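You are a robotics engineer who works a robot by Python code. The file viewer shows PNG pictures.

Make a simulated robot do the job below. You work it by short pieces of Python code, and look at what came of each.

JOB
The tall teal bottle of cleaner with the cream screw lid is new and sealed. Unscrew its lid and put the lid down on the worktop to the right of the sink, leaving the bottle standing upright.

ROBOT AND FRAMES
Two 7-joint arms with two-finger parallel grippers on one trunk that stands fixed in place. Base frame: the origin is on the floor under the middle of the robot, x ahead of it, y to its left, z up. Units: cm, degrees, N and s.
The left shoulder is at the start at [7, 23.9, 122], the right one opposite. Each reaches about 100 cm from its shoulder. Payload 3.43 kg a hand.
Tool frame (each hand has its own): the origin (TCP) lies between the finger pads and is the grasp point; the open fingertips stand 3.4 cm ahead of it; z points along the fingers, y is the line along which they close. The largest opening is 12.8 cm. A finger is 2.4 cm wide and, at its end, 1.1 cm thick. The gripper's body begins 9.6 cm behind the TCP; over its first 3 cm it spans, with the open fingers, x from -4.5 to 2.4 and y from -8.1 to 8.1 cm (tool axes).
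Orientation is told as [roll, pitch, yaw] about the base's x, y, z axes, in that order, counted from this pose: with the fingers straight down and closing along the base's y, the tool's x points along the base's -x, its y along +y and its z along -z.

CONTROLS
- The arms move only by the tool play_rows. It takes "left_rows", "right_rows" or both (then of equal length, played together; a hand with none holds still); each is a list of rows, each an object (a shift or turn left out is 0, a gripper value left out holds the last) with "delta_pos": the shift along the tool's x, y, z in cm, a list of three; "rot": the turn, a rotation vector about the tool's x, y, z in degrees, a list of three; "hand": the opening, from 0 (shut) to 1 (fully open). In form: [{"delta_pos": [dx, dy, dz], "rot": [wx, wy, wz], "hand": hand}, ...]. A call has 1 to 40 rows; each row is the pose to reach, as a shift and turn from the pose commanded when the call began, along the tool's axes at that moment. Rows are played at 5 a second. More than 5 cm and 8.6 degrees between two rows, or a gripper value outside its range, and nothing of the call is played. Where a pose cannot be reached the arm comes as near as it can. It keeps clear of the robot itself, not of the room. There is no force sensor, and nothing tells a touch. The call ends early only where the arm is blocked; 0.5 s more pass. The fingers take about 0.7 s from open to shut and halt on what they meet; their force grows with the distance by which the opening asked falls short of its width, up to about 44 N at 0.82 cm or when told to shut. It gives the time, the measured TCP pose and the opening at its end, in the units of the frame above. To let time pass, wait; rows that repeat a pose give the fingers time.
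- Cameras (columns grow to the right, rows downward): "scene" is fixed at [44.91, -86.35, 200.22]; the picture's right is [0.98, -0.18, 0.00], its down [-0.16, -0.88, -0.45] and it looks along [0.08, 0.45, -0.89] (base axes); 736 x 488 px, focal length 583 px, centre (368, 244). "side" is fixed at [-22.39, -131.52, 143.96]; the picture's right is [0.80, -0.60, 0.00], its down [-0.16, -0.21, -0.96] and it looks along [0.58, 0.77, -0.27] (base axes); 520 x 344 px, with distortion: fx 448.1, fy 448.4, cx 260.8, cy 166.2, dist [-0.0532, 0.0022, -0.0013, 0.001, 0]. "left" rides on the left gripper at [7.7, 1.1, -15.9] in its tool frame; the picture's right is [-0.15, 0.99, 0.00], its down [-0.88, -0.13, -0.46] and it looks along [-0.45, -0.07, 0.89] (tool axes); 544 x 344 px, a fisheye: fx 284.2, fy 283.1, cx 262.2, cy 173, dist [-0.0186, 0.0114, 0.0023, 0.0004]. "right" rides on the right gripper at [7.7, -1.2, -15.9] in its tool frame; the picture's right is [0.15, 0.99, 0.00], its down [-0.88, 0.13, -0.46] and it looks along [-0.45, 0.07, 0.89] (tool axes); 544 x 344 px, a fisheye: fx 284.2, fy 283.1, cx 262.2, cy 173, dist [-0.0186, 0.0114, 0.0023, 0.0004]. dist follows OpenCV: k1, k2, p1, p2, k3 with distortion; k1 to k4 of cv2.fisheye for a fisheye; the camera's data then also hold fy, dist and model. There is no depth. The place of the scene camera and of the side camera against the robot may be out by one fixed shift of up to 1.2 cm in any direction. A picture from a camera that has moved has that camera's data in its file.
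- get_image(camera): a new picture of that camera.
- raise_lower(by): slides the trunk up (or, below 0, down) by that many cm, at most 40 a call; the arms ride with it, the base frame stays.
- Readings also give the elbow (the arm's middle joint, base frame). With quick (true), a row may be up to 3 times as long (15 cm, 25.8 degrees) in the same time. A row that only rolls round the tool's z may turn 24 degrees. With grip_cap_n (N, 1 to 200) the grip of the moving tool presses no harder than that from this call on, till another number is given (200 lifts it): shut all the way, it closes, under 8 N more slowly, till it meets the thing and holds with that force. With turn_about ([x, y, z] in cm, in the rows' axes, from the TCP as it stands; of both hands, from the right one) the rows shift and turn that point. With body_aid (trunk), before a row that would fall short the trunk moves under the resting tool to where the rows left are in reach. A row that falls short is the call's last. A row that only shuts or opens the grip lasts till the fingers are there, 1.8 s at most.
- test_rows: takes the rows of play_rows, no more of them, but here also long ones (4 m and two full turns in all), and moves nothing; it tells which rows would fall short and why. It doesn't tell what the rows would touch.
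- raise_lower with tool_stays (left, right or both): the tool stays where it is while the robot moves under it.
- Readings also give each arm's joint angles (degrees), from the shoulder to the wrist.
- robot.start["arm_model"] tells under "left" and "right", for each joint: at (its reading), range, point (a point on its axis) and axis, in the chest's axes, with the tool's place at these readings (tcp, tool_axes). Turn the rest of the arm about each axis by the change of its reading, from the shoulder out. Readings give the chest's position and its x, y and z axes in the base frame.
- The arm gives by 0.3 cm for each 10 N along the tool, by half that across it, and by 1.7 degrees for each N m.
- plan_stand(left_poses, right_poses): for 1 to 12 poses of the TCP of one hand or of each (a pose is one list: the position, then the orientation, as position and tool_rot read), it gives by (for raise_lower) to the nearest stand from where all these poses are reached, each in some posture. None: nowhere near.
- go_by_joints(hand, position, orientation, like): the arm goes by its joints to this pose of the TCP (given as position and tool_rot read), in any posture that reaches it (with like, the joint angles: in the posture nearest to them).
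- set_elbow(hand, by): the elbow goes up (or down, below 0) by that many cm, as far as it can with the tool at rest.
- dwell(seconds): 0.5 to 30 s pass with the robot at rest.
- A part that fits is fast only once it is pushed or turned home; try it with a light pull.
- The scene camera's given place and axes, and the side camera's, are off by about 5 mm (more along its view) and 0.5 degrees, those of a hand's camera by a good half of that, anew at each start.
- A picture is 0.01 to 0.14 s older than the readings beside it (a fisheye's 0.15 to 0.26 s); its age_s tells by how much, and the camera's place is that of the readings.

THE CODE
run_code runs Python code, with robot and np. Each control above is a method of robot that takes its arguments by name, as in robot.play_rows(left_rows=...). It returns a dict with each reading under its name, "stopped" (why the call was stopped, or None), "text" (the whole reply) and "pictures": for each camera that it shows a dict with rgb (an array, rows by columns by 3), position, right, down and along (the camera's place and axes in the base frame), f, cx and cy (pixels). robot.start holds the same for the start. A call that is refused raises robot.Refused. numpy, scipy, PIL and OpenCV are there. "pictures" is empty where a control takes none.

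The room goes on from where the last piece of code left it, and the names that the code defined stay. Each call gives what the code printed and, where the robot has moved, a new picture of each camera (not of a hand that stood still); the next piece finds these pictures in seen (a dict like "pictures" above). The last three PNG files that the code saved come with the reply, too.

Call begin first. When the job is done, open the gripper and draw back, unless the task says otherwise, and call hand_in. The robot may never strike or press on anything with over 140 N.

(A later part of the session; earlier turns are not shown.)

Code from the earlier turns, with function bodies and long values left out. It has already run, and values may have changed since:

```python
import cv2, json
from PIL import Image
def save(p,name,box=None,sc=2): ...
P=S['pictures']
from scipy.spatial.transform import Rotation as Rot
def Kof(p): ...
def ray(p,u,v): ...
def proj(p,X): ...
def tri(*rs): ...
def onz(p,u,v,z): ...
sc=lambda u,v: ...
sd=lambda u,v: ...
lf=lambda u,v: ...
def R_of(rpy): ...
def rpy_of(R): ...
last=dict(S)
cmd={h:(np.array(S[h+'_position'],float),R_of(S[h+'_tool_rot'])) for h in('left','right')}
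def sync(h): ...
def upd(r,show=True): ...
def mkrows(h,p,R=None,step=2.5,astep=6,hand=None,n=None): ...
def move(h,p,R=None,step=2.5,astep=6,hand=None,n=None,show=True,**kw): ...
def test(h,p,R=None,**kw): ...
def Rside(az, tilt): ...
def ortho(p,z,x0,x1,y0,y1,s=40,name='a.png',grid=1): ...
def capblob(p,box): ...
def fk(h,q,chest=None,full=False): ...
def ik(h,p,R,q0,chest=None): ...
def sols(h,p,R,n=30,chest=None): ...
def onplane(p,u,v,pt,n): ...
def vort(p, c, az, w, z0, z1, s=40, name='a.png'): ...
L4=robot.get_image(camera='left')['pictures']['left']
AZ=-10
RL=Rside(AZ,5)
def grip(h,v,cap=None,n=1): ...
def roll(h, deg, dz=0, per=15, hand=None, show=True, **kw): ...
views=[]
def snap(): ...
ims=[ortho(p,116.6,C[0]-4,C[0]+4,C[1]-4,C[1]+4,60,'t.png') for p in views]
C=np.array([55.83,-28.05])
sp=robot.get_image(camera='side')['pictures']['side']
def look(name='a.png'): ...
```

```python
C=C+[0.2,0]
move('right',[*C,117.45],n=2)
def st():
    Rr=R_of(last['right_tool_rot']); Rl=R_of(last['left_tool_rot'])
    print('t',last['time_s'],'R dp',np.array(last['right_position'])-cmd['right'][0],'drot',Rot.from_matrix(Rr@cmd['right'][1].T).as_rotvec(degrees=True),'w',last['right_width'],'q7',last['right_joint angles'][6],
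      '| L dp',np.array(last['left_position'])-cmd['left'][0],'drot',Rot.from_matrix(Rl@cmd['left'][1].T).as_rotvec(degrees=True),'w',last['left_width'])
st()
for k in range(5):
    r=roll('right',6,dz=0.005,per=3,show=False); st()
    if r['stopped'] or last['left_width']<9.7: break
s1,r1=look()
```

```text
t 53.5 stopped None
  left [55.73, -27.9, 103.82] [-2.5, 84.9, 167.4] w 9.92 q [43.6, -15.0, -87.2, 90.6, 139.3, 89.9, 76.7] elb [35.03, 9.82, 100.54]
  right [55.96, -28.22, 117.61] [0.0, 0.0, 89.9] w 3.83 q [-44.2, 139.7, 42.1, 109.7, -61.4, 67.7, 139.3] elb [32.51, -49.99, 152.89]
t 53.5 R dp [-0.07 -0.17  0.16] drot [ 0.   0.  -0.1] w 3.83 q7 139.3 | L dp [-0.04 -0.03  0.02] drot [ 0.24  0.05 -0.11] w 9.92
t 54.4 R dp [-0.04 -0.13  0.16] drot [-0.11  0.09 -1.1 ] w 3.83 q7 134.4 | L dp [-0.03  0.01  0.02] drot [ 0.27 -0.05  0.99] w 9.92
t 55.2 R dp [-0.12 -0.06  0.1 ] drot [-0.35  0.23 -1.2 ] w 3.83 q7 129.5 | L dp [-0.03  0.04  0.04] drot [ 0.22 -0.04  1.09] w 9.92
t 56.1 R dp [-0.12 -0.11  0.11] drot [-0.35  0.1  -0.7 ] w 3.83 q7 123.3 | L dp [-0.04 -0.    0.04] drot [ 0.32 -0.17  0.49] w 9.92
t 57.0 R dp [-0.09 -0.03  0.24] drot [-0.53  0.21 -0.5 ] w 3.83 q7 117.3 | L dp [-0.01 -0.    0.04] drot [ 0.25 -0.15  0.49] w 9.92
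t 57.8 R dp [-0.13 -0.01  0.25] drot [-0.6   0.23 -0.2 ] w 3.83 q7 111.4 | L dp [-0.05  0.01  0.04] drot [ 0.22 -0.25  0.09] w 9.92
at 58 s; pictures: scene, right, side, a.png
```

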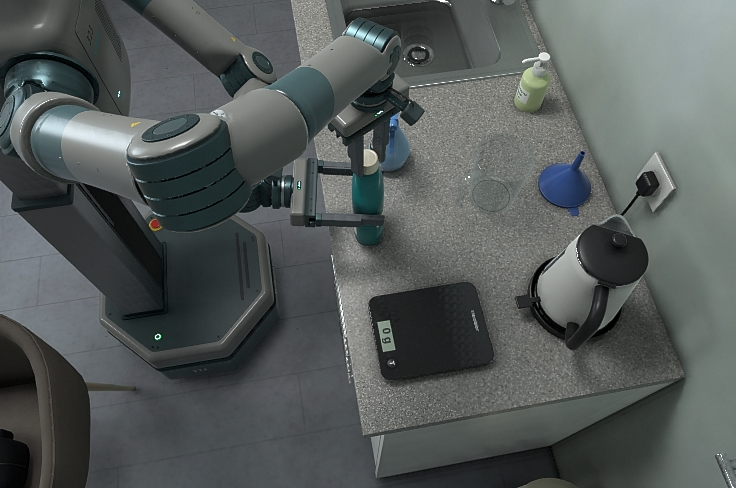

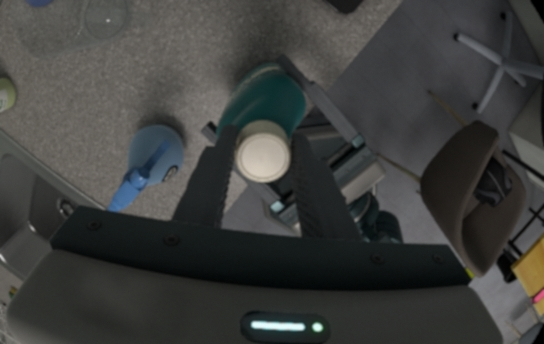

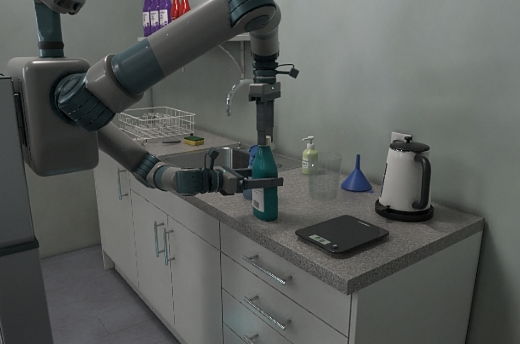

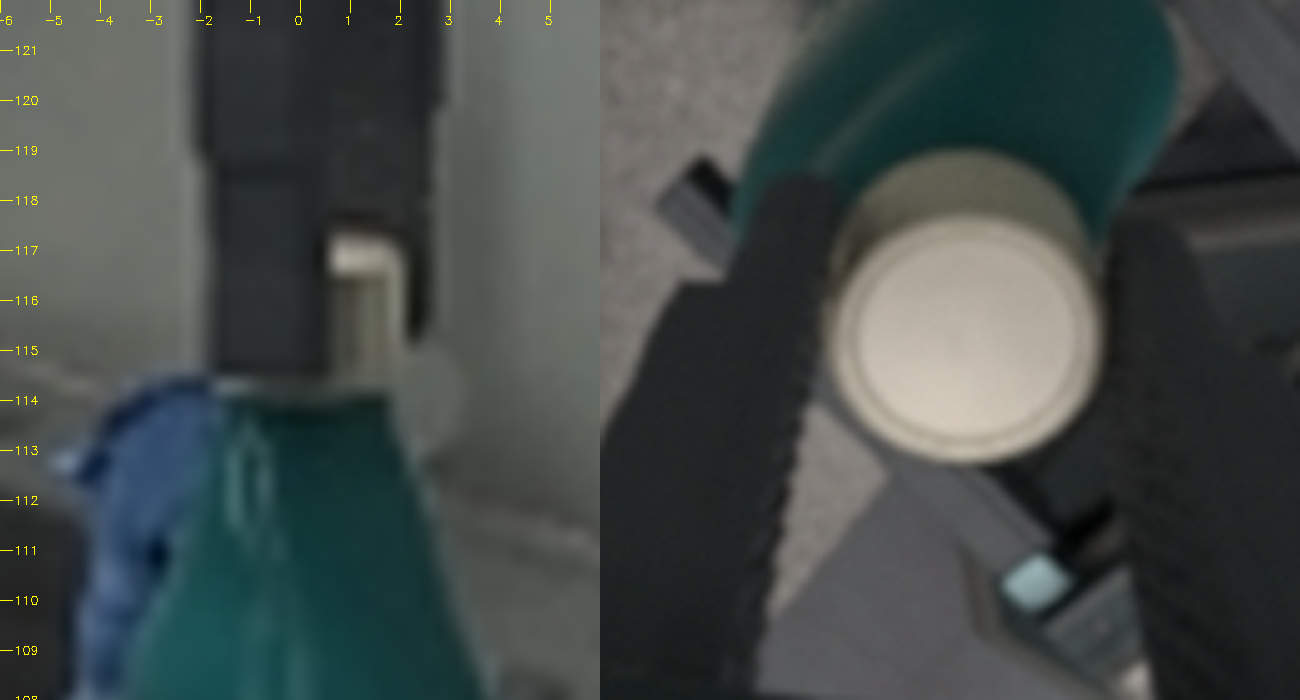

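```python
for k in range(6):
    r=roll('right',42,dz=0.04,per=7,show=False); st()
    if r['stopped'] or last['left_width']<9.7 or last['right_joint angles'][6]<-125: break
s2,r2=look()
```

```text
t 59.6 R dp [-0.08 -0.05  0.11] drot [-0.69 -0.19 -0.1 ] w 3.83 q7 71.3 | L dp [-0.18  0.06 -0.08] drot [ 0.63 -0.26 -0.13] w 9.92
t 61.3 R dp [-0.01  0.11  0.24] drot [-0.62 -0.82  0.1 ] w 3.83 q7 31.1 | L dp [-0.17  0.01 -0.08] drot [ 0.89 -0.14 -0.04] w 9.92
t 63.0 R dp [0.12 0.2  0.28] drot [-0.4  -1.14 -0.  ] w 3.83 q7 -10.7 | L dp [-0.13  0.02 -0.09] drot [ 0.81  0.31 -0.23] w 9.92
t 64.6 R dp [0.09 0.22 0.27] drot [ 0.4  -0.92 -0.2 ] w 3.83 q7 -52.5 | L dp [ 0.03 -0.15  0.02] drot [ 0.64  0.47 -0.12] w 9.92
t 66.3 R dp [-0.13  0.26  0.08] drot [ 0.86 -0.5  -0.3 ] w 3.83 q7 -95.3 | L dp [ 0.03 -0.14  0.  ] drot [ 0.36  0.54 -0.01] w 9.92
t 68.1 R dp [-0.09  0.07  0.13] drot [0.17 0.14 0.3 ] w 3.83 q7 -137.5 | L dp [ 0.03 -0.11  0.  ] drot [ 0.24  0.46 -0.11] w 9.92
at 68 s; pictures: scene, right, side, a.png
```

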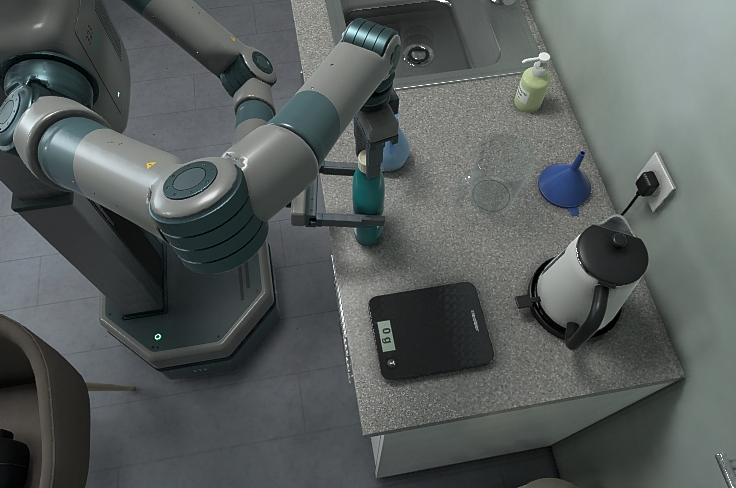

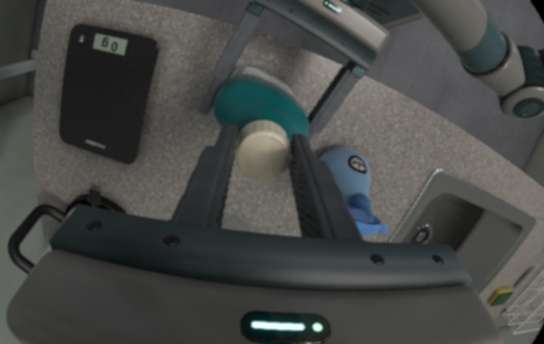

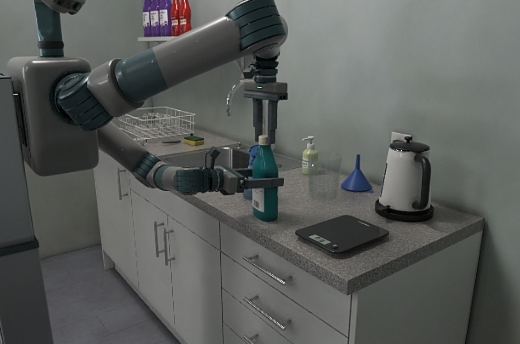

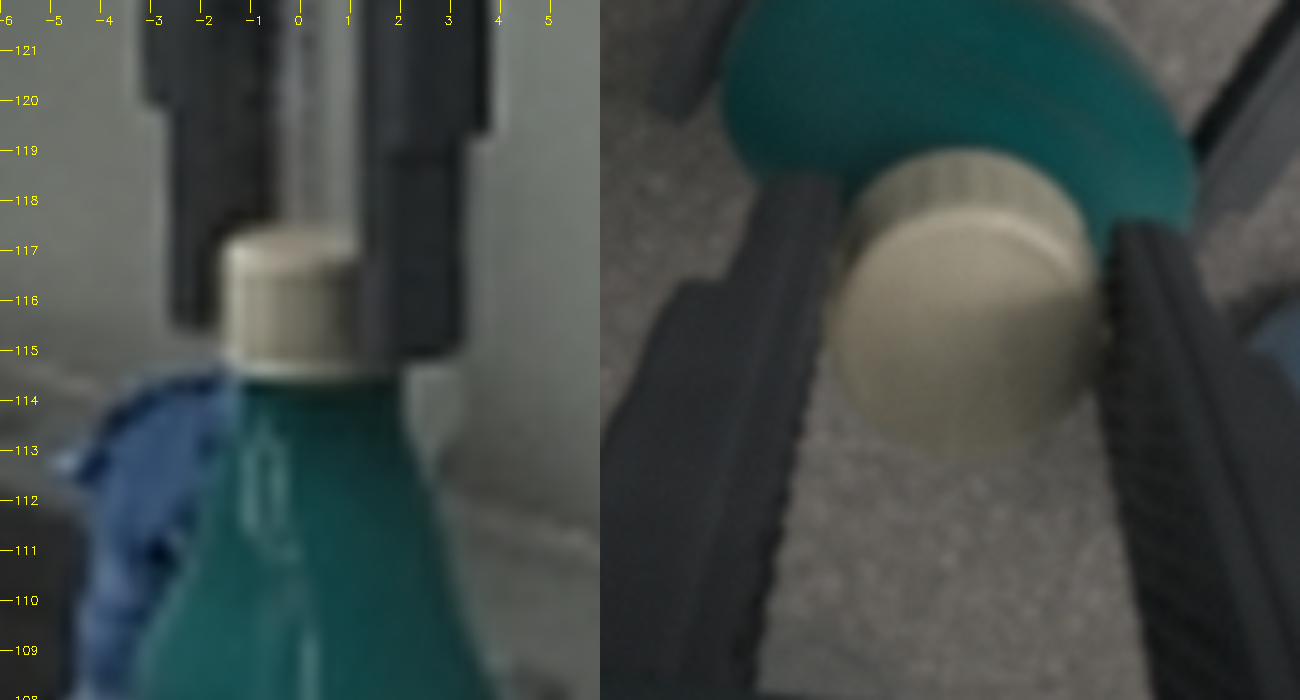

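```python
roll('right',18,dz=0.02,per=6,show=False); st()
z0=last['right_position'][2]; zl0=last['left_position'][2]
pz=cmd['right'][0].copy()
move('right',pz+[0,0,.5],n=3,show=False); upd(robot.dwell(seconds=.5),False); st()
print('right rose',last['right_position'][2]-z0,'left rose',last['left_position'][2]-zl0)
s3,r3=look()
```

```text
t 69.3 R dp [-0.1   0.04  0.11] drot [0.22 0.01 0.  ] w 3.83 q7 -154.8 | L dp [ 0.09  0.01 -0.13] drot [0.17 0.38 0.1 ] w 9.92
t 70.8 R dp [-0.21 -0.01  0.04] drot [ 0.2  -0.35  0.1 ] w 3.83 q7 -154.9 | L dp [ 0.07 -0.   -0.13] drot [ 0.23  0.36 -0.01] w 9.92
right rose 0.4300000000000068 left rose 0.0
at 71 s; pictures: scene, right, side, a.png
```

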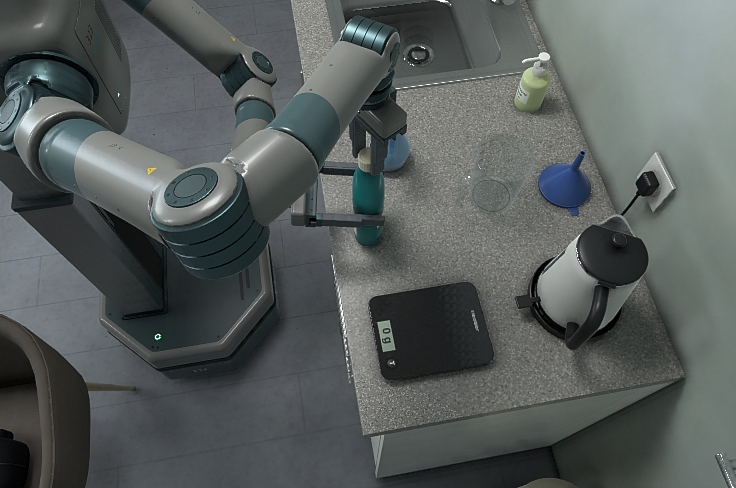

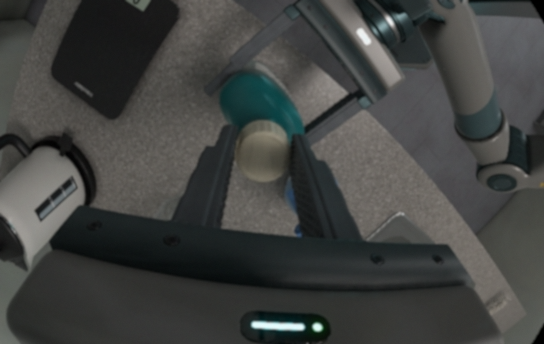

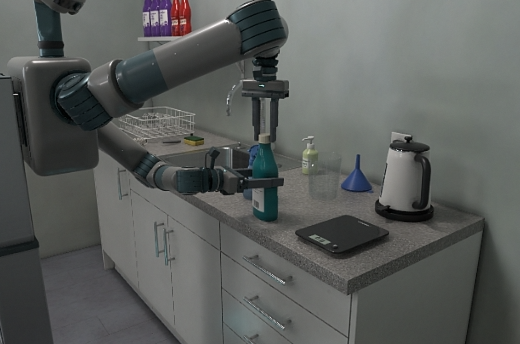

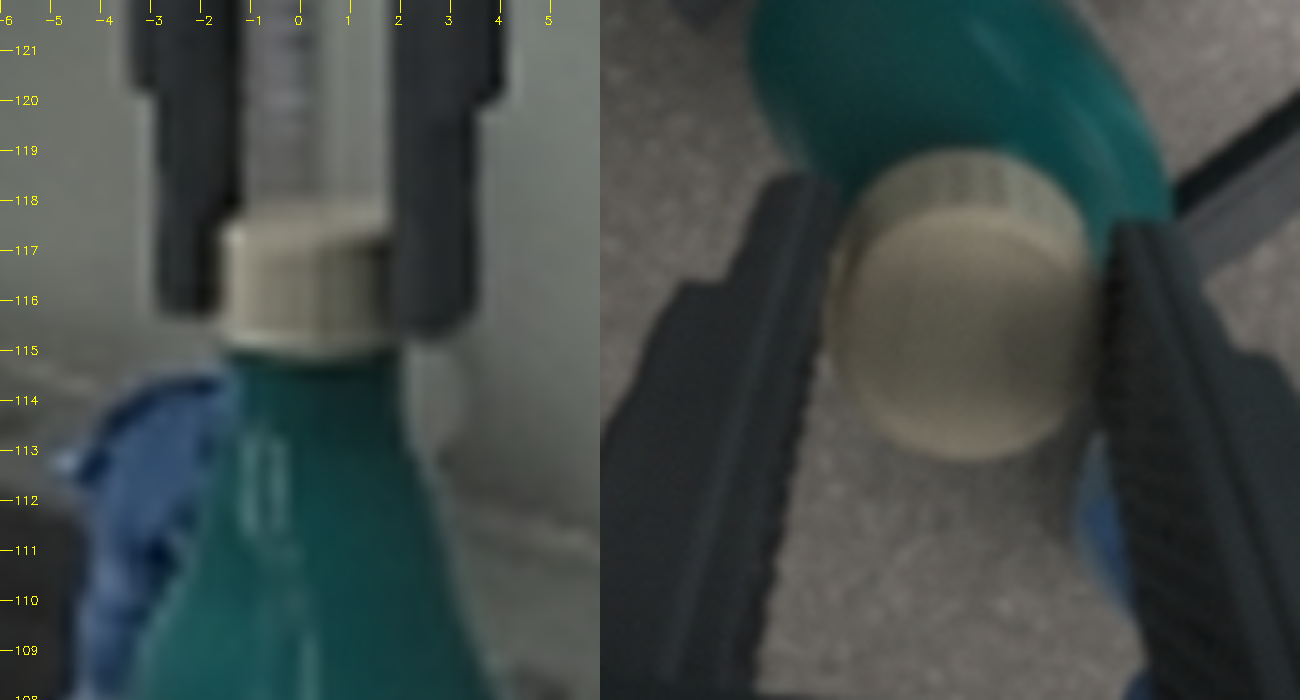

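```python
for dz in (1.1,1.8,3,6):
    move('right',pz+[0,0,dz],step=.5,show=False); st()
    if last['left_position'][2]-zl0>.2 or last['right_position'][2]-cmd['right'][0][2]<-.3: print('resists'); break
robot.dwell(seconds=.5)
s4,r4=look()
```

```text
t 71.6 R dp [-0.13 -0.03  0.07] drot [ 0.15 -0.26  0.1 ] w 3.83 q7 -155.2 | L dp [ 0.08 -0.   -0.13] drot [ 0.25  0.46 -0.11] w 9.92
t 72.5 R dp [-0.05 -0.05  0.  ] drot [ 0.2  -0.35  0.1 ] w 3.83 q7 -155.4 | L dp [ 0.07  0.01 -0.13] drot [ 0.2   0.37 -0.21] w 9.92
t 73.5 R dp [-0.17 -0.06  0.08] drot [ 0.24 -0.21  0.  ] w 3.83 q7 -155.9 | L dp [ 0.06  0.02 -0.13] drot [ 0.18  0.37 -0.1 ] w 9.92
t 75.2 R dp [-0.13 -0.04  0.16] drot [ 0.24 -0.21  0.1 ] w 3.83 q7 -156.8 | L dp [ 0.06  0.02 -0.13] drot [ 0.16  0.27 -0.1 ] w 9.92
at 76 s; pictures: scene, right, side, a.png
```

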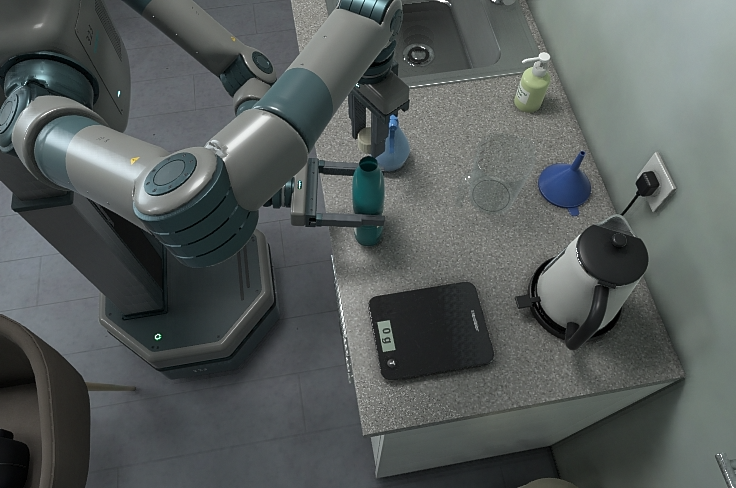

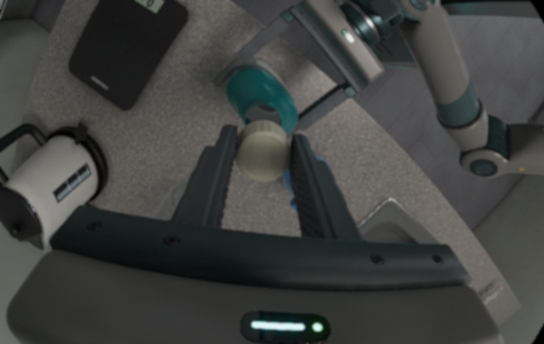

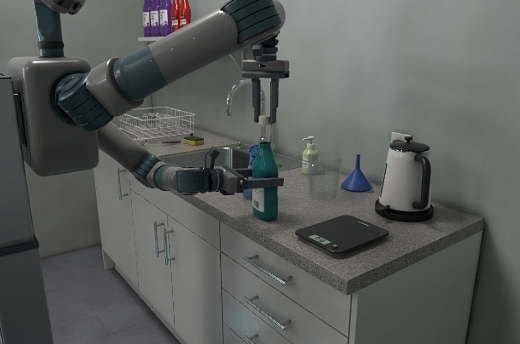

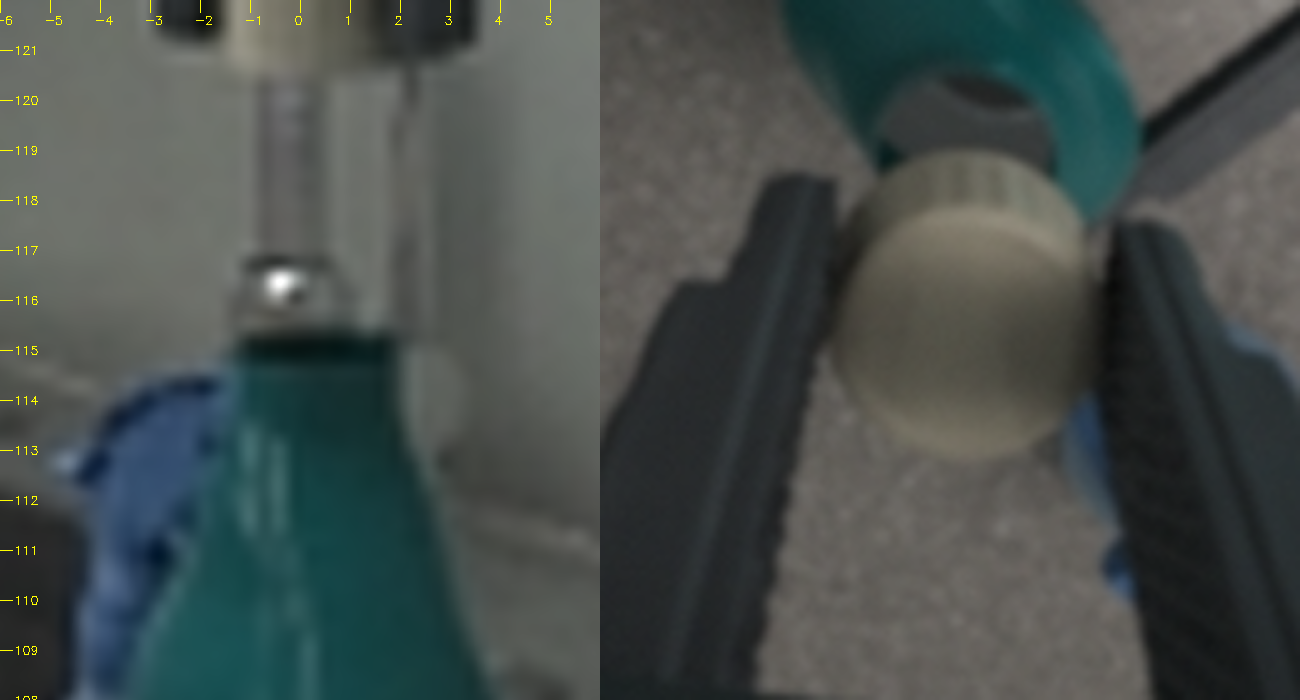

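```python
def patch(p,z,x0,x1,y0,y1,s=10):
    X,Y=np.meshgrid(np.arange(x1,x0,-1/s),np.arange(y1,y0,-1/s),indexing='ij')
    uv=proj(p,np.stack([X.ravel(),Y.ravel(),np.full(X.size,z)],1)).astype(np.float32).reshape(*X.shape,2)
    g=cv2.remap(cv2.cvtColor(p['rgb'],cv2.COLOR_RGB2GRAY).astype(np.float32),uv[...,0],uv[...,1],cv2.INTER_CUBIC)
    return cv2.GaussianBlur(g,(0,0),1.5)-cv2.GaussianBlur(g,(0,0),8)
def ncc(a,b,m=8):
    r=cv2.matchTemplate(a,b[m:-m,m:-m],cv2.TM_CCOEFF_NORMED); i=np.unravel_index(r.argmax(),r.shape); return round(float(r.max()),2),(np.array(i)-m)/10
for (a,b) in ((1,3),(0,2)):
  for z in (90,90.5,91,91.5,92):
    print(a,b,z,ncc(patch(views[a],z,64,73,-40,-29),patch(views[b],z,64,73,-40,-29)))
# bottle foot front edge from left views
for p,(u,v) in ((L4,(690/2.5,601/2.5)),):
    a=np.radians(AZ); n=np.array([np.cos(a),np.sin(a),0]); print('foot',onplane(p,u,v,np.array([55.9,-28.1,0])-2.9*n,n))
ortho(seen['scene'],91.3,46,108,-72,10,12,'a.png',4);
print('jug base',onz(P['scene'],491,195,91.8),'jug top',tri(ray(P['scene'],504,155),sd(622,228)))
```

```text
1 3 90 (0.56, array([ 0.2, -0.1]))
1 3 90.5 (0.56, array([ 0.2, -0.2]))
1 3 91 (0.56, array([ 0.2, -0.4]))
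1 3 91.5 (0.56, array([ 0.2, -0.5]))
1 3 92 (0.55, array([ 0.2, -0.7]))
0 2 90 (0.04, array([-0.8, -0.8]))
0 2 90.5 (0.04, array([-0.8,  0. ]))
0 2 91 (0.05, array([-0.8,  0.6]))
0 2 91.5 (0.05, array([-0.7,  0.8]))
0 2 92 (0.05, array([-0.5,  0.7]))
foot [ 53.08 -27.38  91.43]
jug base [ 83.04 -25.08  91.8 ] jug top (array([ 83.03, -25.63, 106.79]), [0.55, 0.55])
at 76 s; pictures: a.png
```

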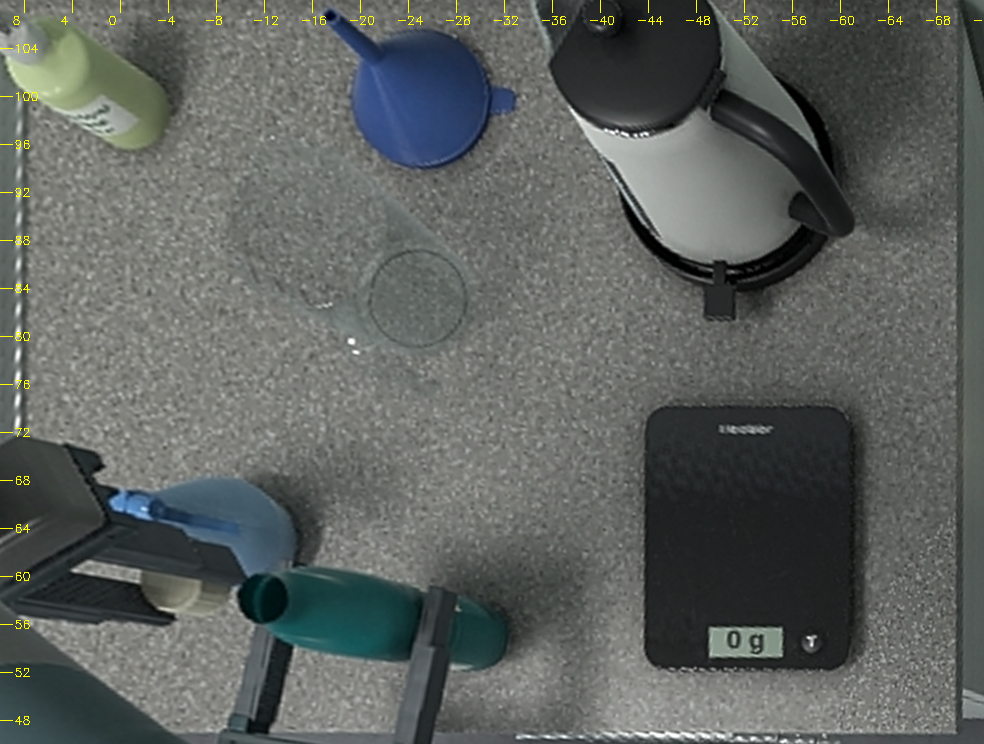

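```python
print('jug handle',tri(sc(676,468),sd(565,275)))
D=np.array([68.5,-38.]); RD=R_of([0,0,18])
test('right',[*D,123],RD); test('right',[*D,95],RD)
move('right',[*D,123],RD,step=1.5)
move('right',[*D,110],RD,step=2)
robot.dwell(seconds=.5)
rp=robot.get_image(camera='right')['pictures']['right']; save(rp,'a.png',None,2.5); RA=rp
```

```text
jug handle (array([ 75.41, -28.28, 105.3 ]), [0.48, 0.48])
every row is in reach
right hand would fall short: row 13, 14 (row 13: joint 1, 2, 7 at its end (1 is at the shoulder); short by 0.7 cm and 0.0 degrees; another posture of the arm reaches the last pose; with body_aid the robot looks for a place from which the rows are in reach)
t 78.4 stopped None
  left [55.82, -27.85, 103.67] [-1.2, 84.7, 168.7] w 9.92 q [43.5, -15.0, -87.0, 90.7, 139.4, 89.9, 76.5] elb [35.16, 9.82, 100.97]
  right [68.45, -37.92, 122.95] [-0.1, -0.1, 17.9] w 3.83 q [-58.4, 137.9, 60.7, 75.8, -66.4, 89.1, -170.4] elb [36.49, -50.64, 146.11]
t 80.4 stopped None
  left [55.84, -27.85, 103.67] [-1.6, 84.6, 168.4] w 9.92 q [43.5, -14.9, -87.0, 90.7, 139.4, 89.9, 76.5] elb [34.93, 9.52, 100.86]
  right [68.42, -38.14, 109.94] [0.0, -0.2, 17.9] w 3.83 q [-66.4, 136.4, 55.0, 81.4, -70.2, 75.0, -167.8] elb [37.77, -51.59, 141.63]
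at 81 s; pictures: scene, right, side, a.png
```

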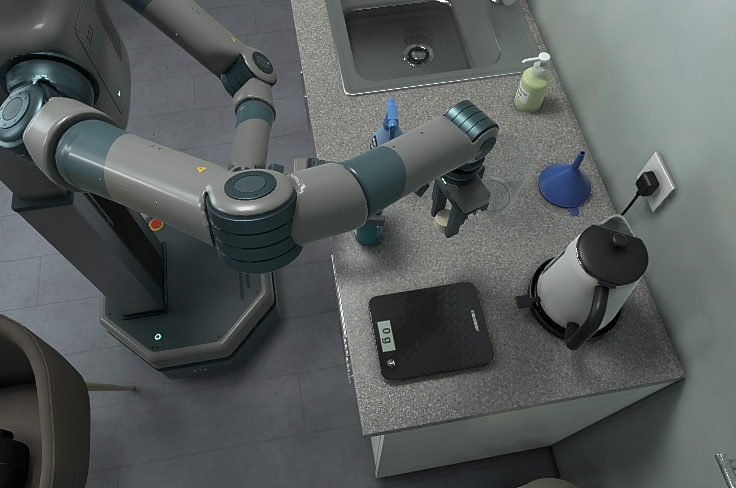

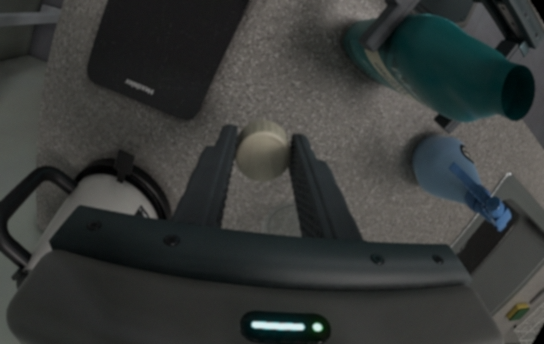

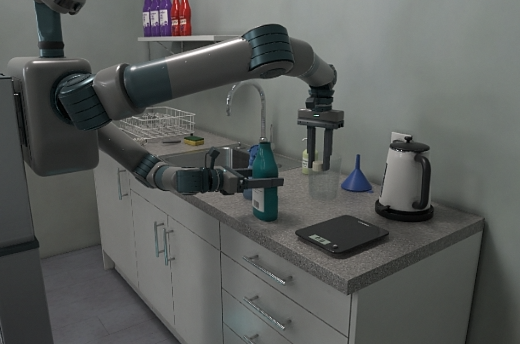

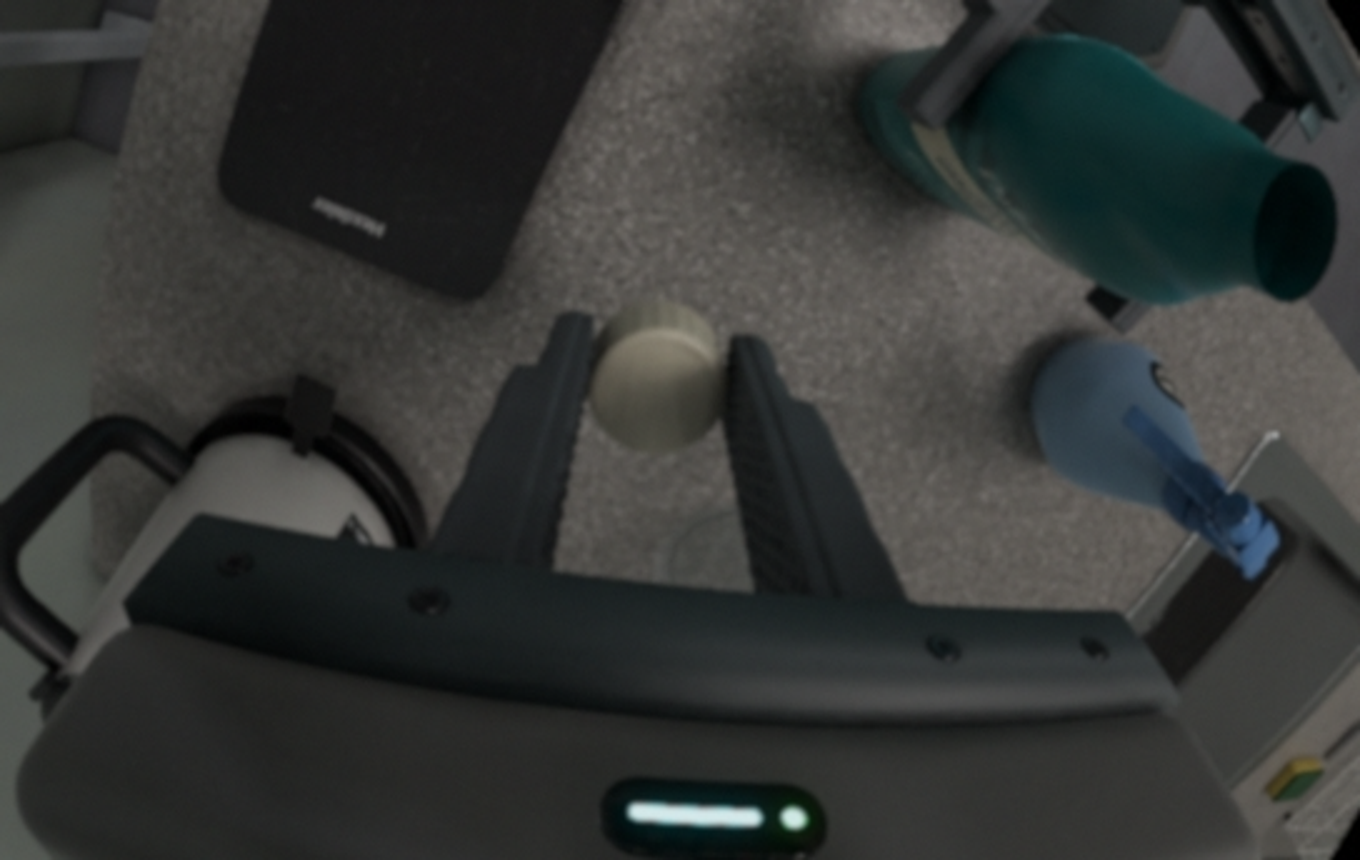

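```python
grip('left',0,7,2)
r=robot.play_rows(left_rows=[{'hand':v} for v in (0.78,0.8,0.84,0.9,0.96,1,1)]); upd(r)
grip('left',1,200,1)
gl=cmd['left'][0].copy()
test('left',gl-10*RL[:,2],RL)
if last['left_width']>12.5:
    move('left',gl-10*RL[:,2],RL,step=1)
test('left',[42,-18,116],Rside(-28,5))
```

```text
t 81.4 stopped None
  left [55.87, -27.87, 103.66] [-2.3, 85.0, 167.6] w 9.92 q [43.5, -14.9, -87.2, 90.5, 139.0, 89.7, 76.8] elb [34.79, 9.93, 100.47]
  right [68.42, -38.13, 109.93] [0.0, -0.2, 17.9] w 3.83 q [-66.4, 136.4, 55.1, 81.4, -70.2, 75.1, -167.8] elb [37.77, -51.59, 141.63]
t 83.8 stopped None
  left [55.73, -27.82, 103.81] [-3.0, 85.1, 167.1] w 12.79 q [43.3, -14.9, -87.1, 90.6, 138.8, 89.7, 76.6] elb [35.06, 9.89, 100.68]
  right [68.42, -38.12, 109.93] [0.0, -0.2, 17.9] w 3.83 q [-66.4, 136.4, 55.1, 81.4, -70.2, 75.0, -167.8] elb [37.77, -51.59, 141.63]
t 84.1 stopped None
  left [55.73, -27.82, 103.8] [-3.0, 85.1, 167.1] w 12.79 q [43.3, -14.8, -87.1, 90.6, 138.8, 89.7, 76.6] elb [35.06, 9.89, 100.68]
  right [68.42, -38.12, 109.94] [0.0, -0.2, 17.9] w 3.83 q [-66.4, 136.4, 55.0, 81.4, -70.2, 75.0, -167.8] elb [37.77, -51.59, 141.63]
every row is in reach
t 86.6 stopped None
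  left [46.0, -26.06, 104.56] [-3.0, 85.1, 167.0] w 12.79 q [42.9, -15.6, -96.9, 102.4, 137.1, 105.4, 75.3] elb [34.39, 9.41, 100.27]
  right [68.42, -38.13, 109.93] [0.0, -0.2, 17.9] w 3.83 q [-66.4, 136.4, 55.1, 81.4, -70.1, 75.1, -167.9] elb [37.77, -51.59, 141.63]
every row is in reach
at 87 s; pictures: scene, left, side
```

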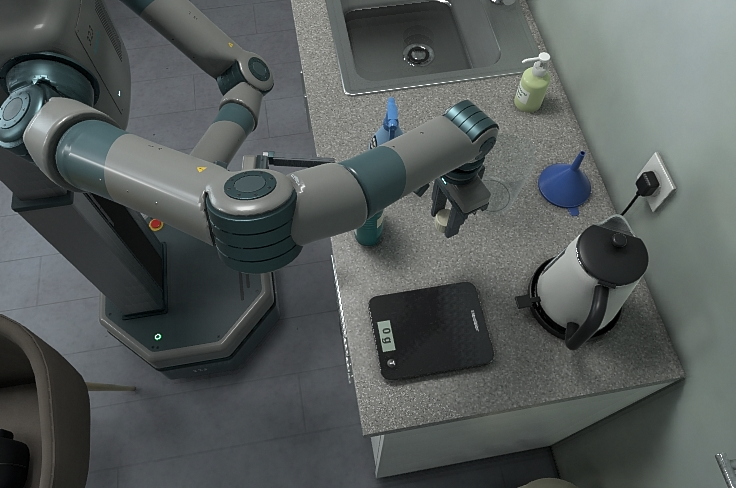

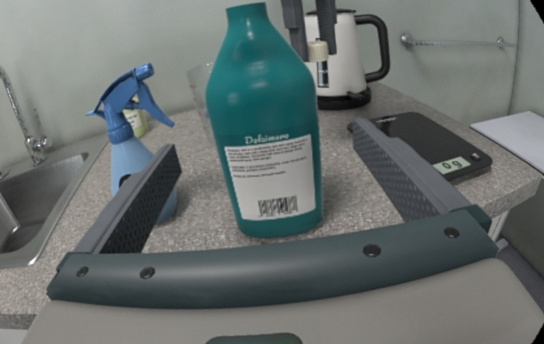

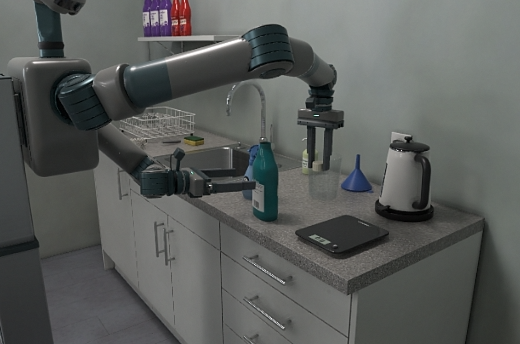

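```python
move('left',[42,-18,116],Rside(-28,5),step=1.5,astep=4)
qr=np.array(last['right_joint angles'])
for dzc in (0,-6,-10,-14):
    ch=np.array(last['chest position'])+[0,0,dzc]
    for yaw in (18,5):
        q,e=ik('right',np.array([*D,94.5]),R_of([0,0,yaw]),qr+[6,0,0,0,0,0,6],ch); pts=fk('right',q,ch,True)[2]
        print(dzc,yaw,q.round(0),round(e,2),'elb',pts[3],'fore',(pts[3]*.4+pts[5]*.6))
```

```text
t 89.1 stopped None
  left [41.83, -18.08, 116.17] [0.3, 84.9, 152.4] w 12.79 q [35.4, -6.4, -81.2, 136.2, 143.0, 96.3, 45.1] elb [32.05, 15.89, 95.72]
  right [68.39, -38.12, 109.96] [0.0, -0.2, 17.9] w 3.83 q [-66.5, 136.4, 55.0, 81.3, -70.2, 75.0, -167.9] elb [37.77, -51.59, 141.63]
0 18 [ -66.  147.   24.   85.  -56.   42. -172.] 2.71 elb [ 41.85 -46.14 142.27] fore [ 56.15 -41.42 128.66]
0 5 [ -66.  147.   23.   84.  -54.   42. -162.] 2.65 elb [ 41.85 -46.16 142.25] fore [ 56.27 -41.75 128.68]
-6 18 [ -66.  144.   33.   81.  -59.   55. -172.] 0.49 elb [ 41.07 -47.35 136.2 ] fore [ 57.25 -41.57 125.4 ]
-6 5 [ -66.  145.   32.   80.  -57.   54. -161.] 0.0 elb [ 41.39 -46.84 136.29] fore [ 57.66 -41.53 125.38]
-10 18 [ -66.  141.   42.   80.  -64.   63. -171.] 0.0 elb [ 39.77 -49.26 131.94] fore [ 57.01 -42.5  123.64]
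-10 5 [ -66.  141.   42.   80.  -64.   63. -158.] 0.0 elb [ 39.77 -49.26 131.94] fore [ 57.01 -42.5  123.64]
-14 18 [ -66.  138.   50.   80.  -67.   71. -170.] 0.0 elb [ 38.68 -50.65 127.82] fore [ 56.57 -43.06 121.99]
-14 5 [ -66.  138.   50.   80.  -67.   71. -157.] 0.0 elb [ 38.68 -50.65 127.82] fore [ 56.57 -43.06 121.99]
at 89 s; pictures: scene, left, side
```

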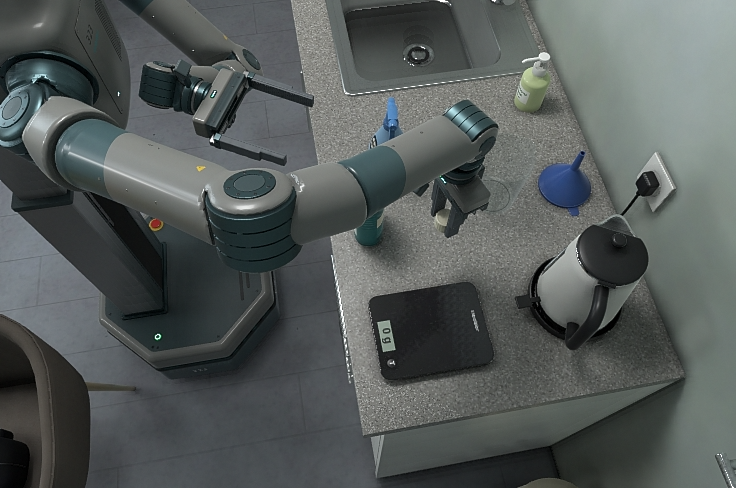

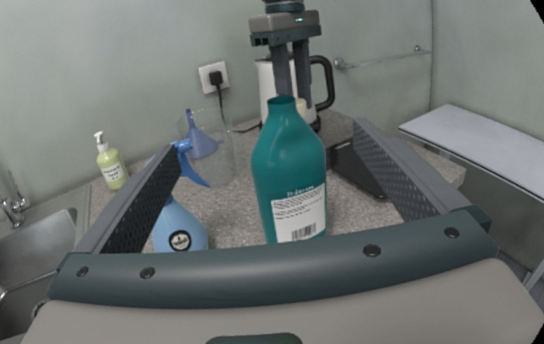

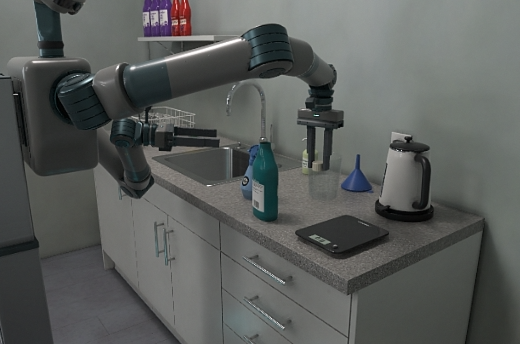

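```python
D=np.array([68,-38.2]); RD=R_of([0,0,12])
move('right',[*D,112],RD,step=1,astep=3,show=False)
upd(robot.raise_lower(by=-11)); sync('left'); sync('right')
test('right',[*D,94],RD,step=1)
robot.dwell(seconds=.5)
RB=robot.get_image(camera='right')['pictures']['right']; save(RB,'a.png',None,2)
sp=robot.get_image(camera='side')['pictures']['side']; save(sp,'b.png',(230,110,400,250),6)
```

```text
t 92.2 stopped None
  left [41.83, -18.22, 105.19] [0.2, 84.9, 152.4] w 12.79 q [35.0, -6.5, -81.0, 136.0, 142.7, 96.0, 44.8] elb [31.8, 15.88, 84.69]
  right [67.89, -38.26, 101.18] [-0.2, 0.0, 12.0] w 3.83 q [-63.8, 136.3, 54.0, 81.8, -68.9, 76.5, -162.2] elb [37.21, -51.8, 131.77]
every row is in reach
at 93 s; pictures: scene, right, left, side, a.png, b.png
```

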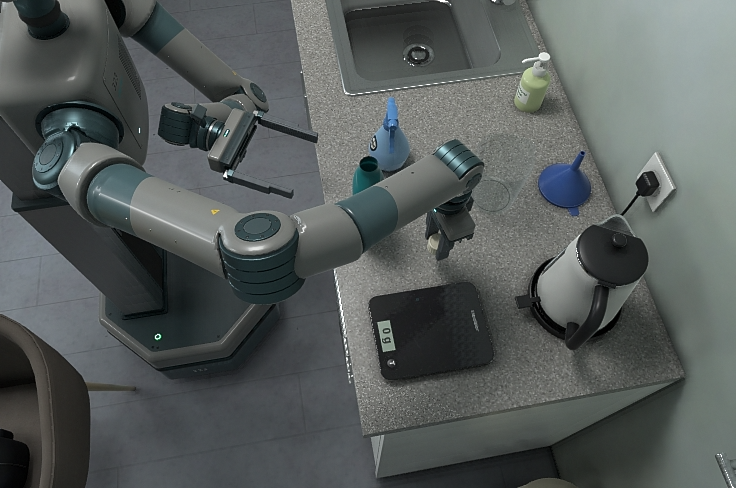

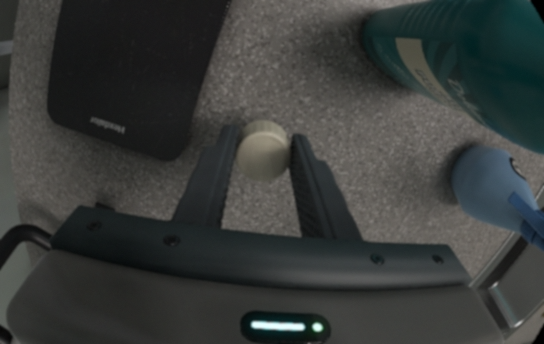

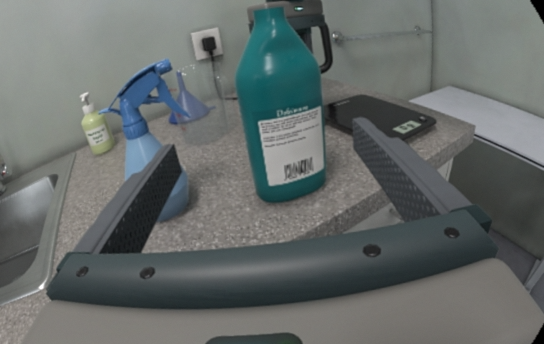

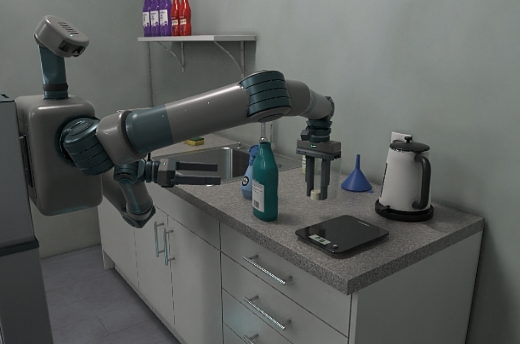

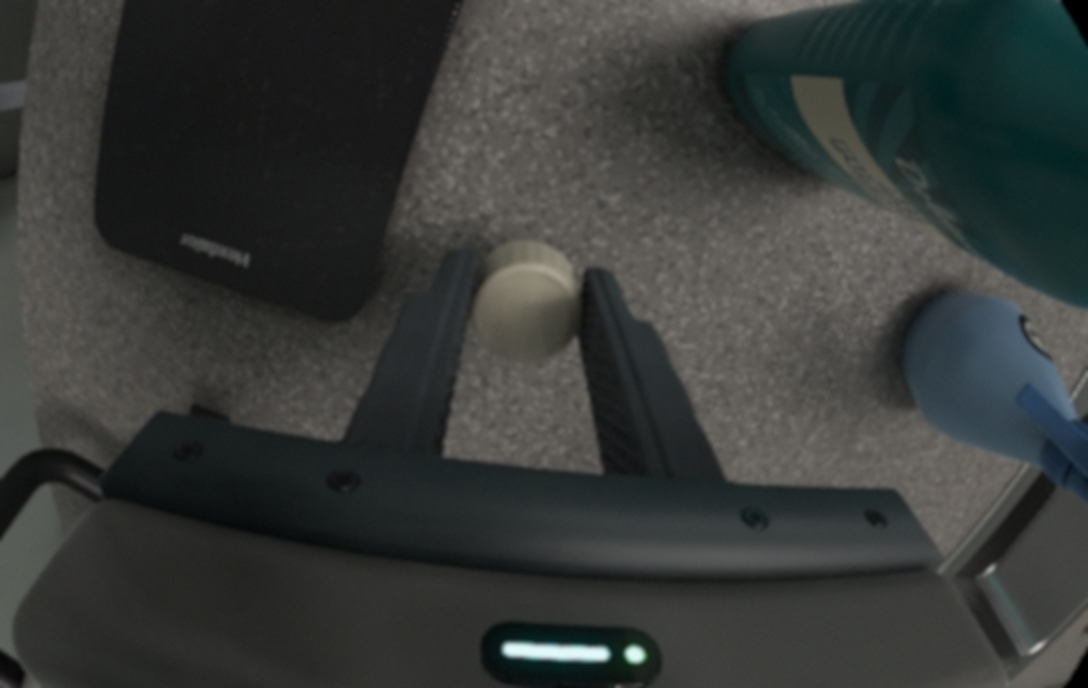

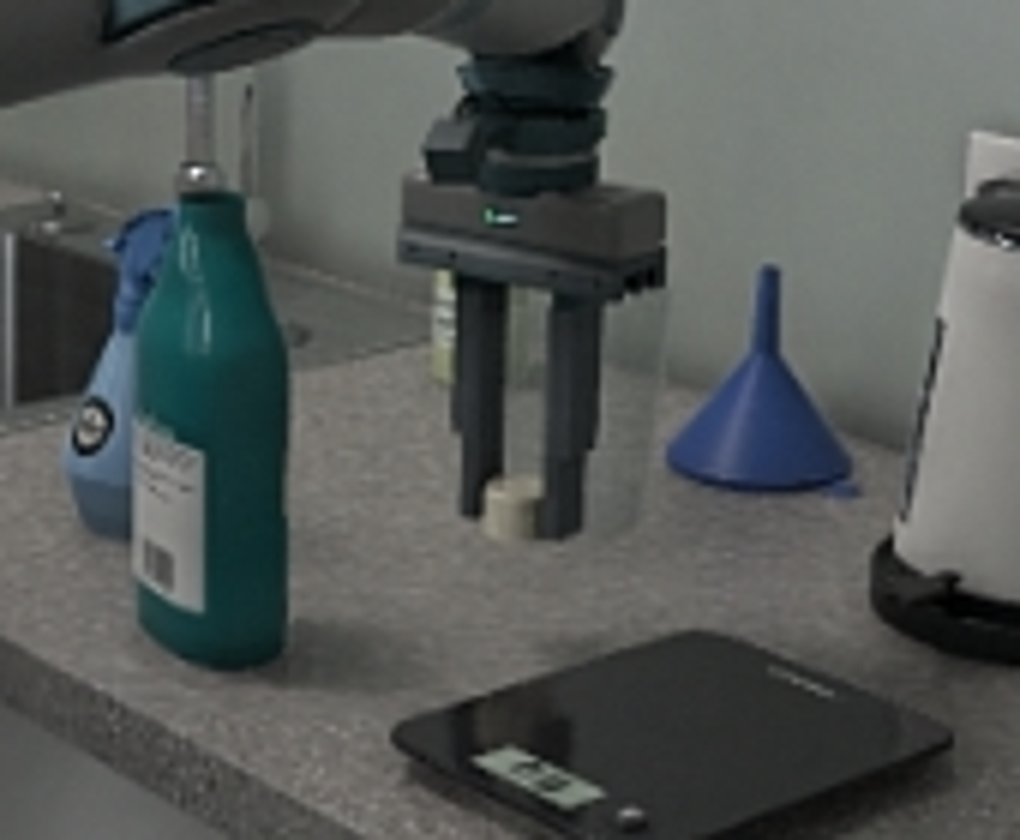

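```python
print('scale edge',onz(RB,384/2,260/2,93.2),onz(RB,440/2,60/2,93.2))
D=np.array([68,-37.7])
grip('right',0,15,1)
move('right',[*D,96.6],RD,step=.8,show=False); upd(robot.dwell(seconds=.5),False)
base=last['right_position'][2]-96.6; print(last['right_position'],base)
z=96.6
while z>94.2:
    z-=.25
    r=move('right',[*D,z],RD,n=2,show=False); upd(robot.dwell(seconds=.5),False)
    lag=last['right_position'][2]-z-base; print(round(z,2),last['right_position'],round(lag,2),last['right_width'])
    if lag>.27 or r['stopped']: break
RC=robot.get_image(camera='right')['pictures']['right']; save(RC,'a.png',(130,60,400,260),4)
sp=robot.get_image(camera='side')['pictures']['side']; save(sp,'b.png',(270,160,370,240),10)
```

```text
scale edge [ 70.14 -44.17  93.2 ] [ 60.97 -44.51  93.2 ]
t 93.2 stopped None
  left [41.85, -18.26, 105.14] [0.4, 84.9, 152.5] w 12.79 q [35.0, -6.5, -81.1, 136.0, 142.6, 95.9, 44.9] elb [31.8, 15.88, 84.69]
  right [67.9, -38.26, 101.12] [-0.1, 0.1, 12.0] w 3.89 q [-63.9, 136.4, 54.0, 81.7, -68.8, 76.5, -162.3] elb [37.21, -51.8, 131.77]
[67.96, -37.84, 96.37] -0.22999999999998977
96.35 [67.96, -37.68, 96.27] 0.15 3.89
96.1 [67.95, -37.66, 95.97] 0.1 3.89
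95.85 [68.1, -37.76, 95.9] 0.28 3.89
at 99 s; pictures: scene, right, side, a.png, b.png
```

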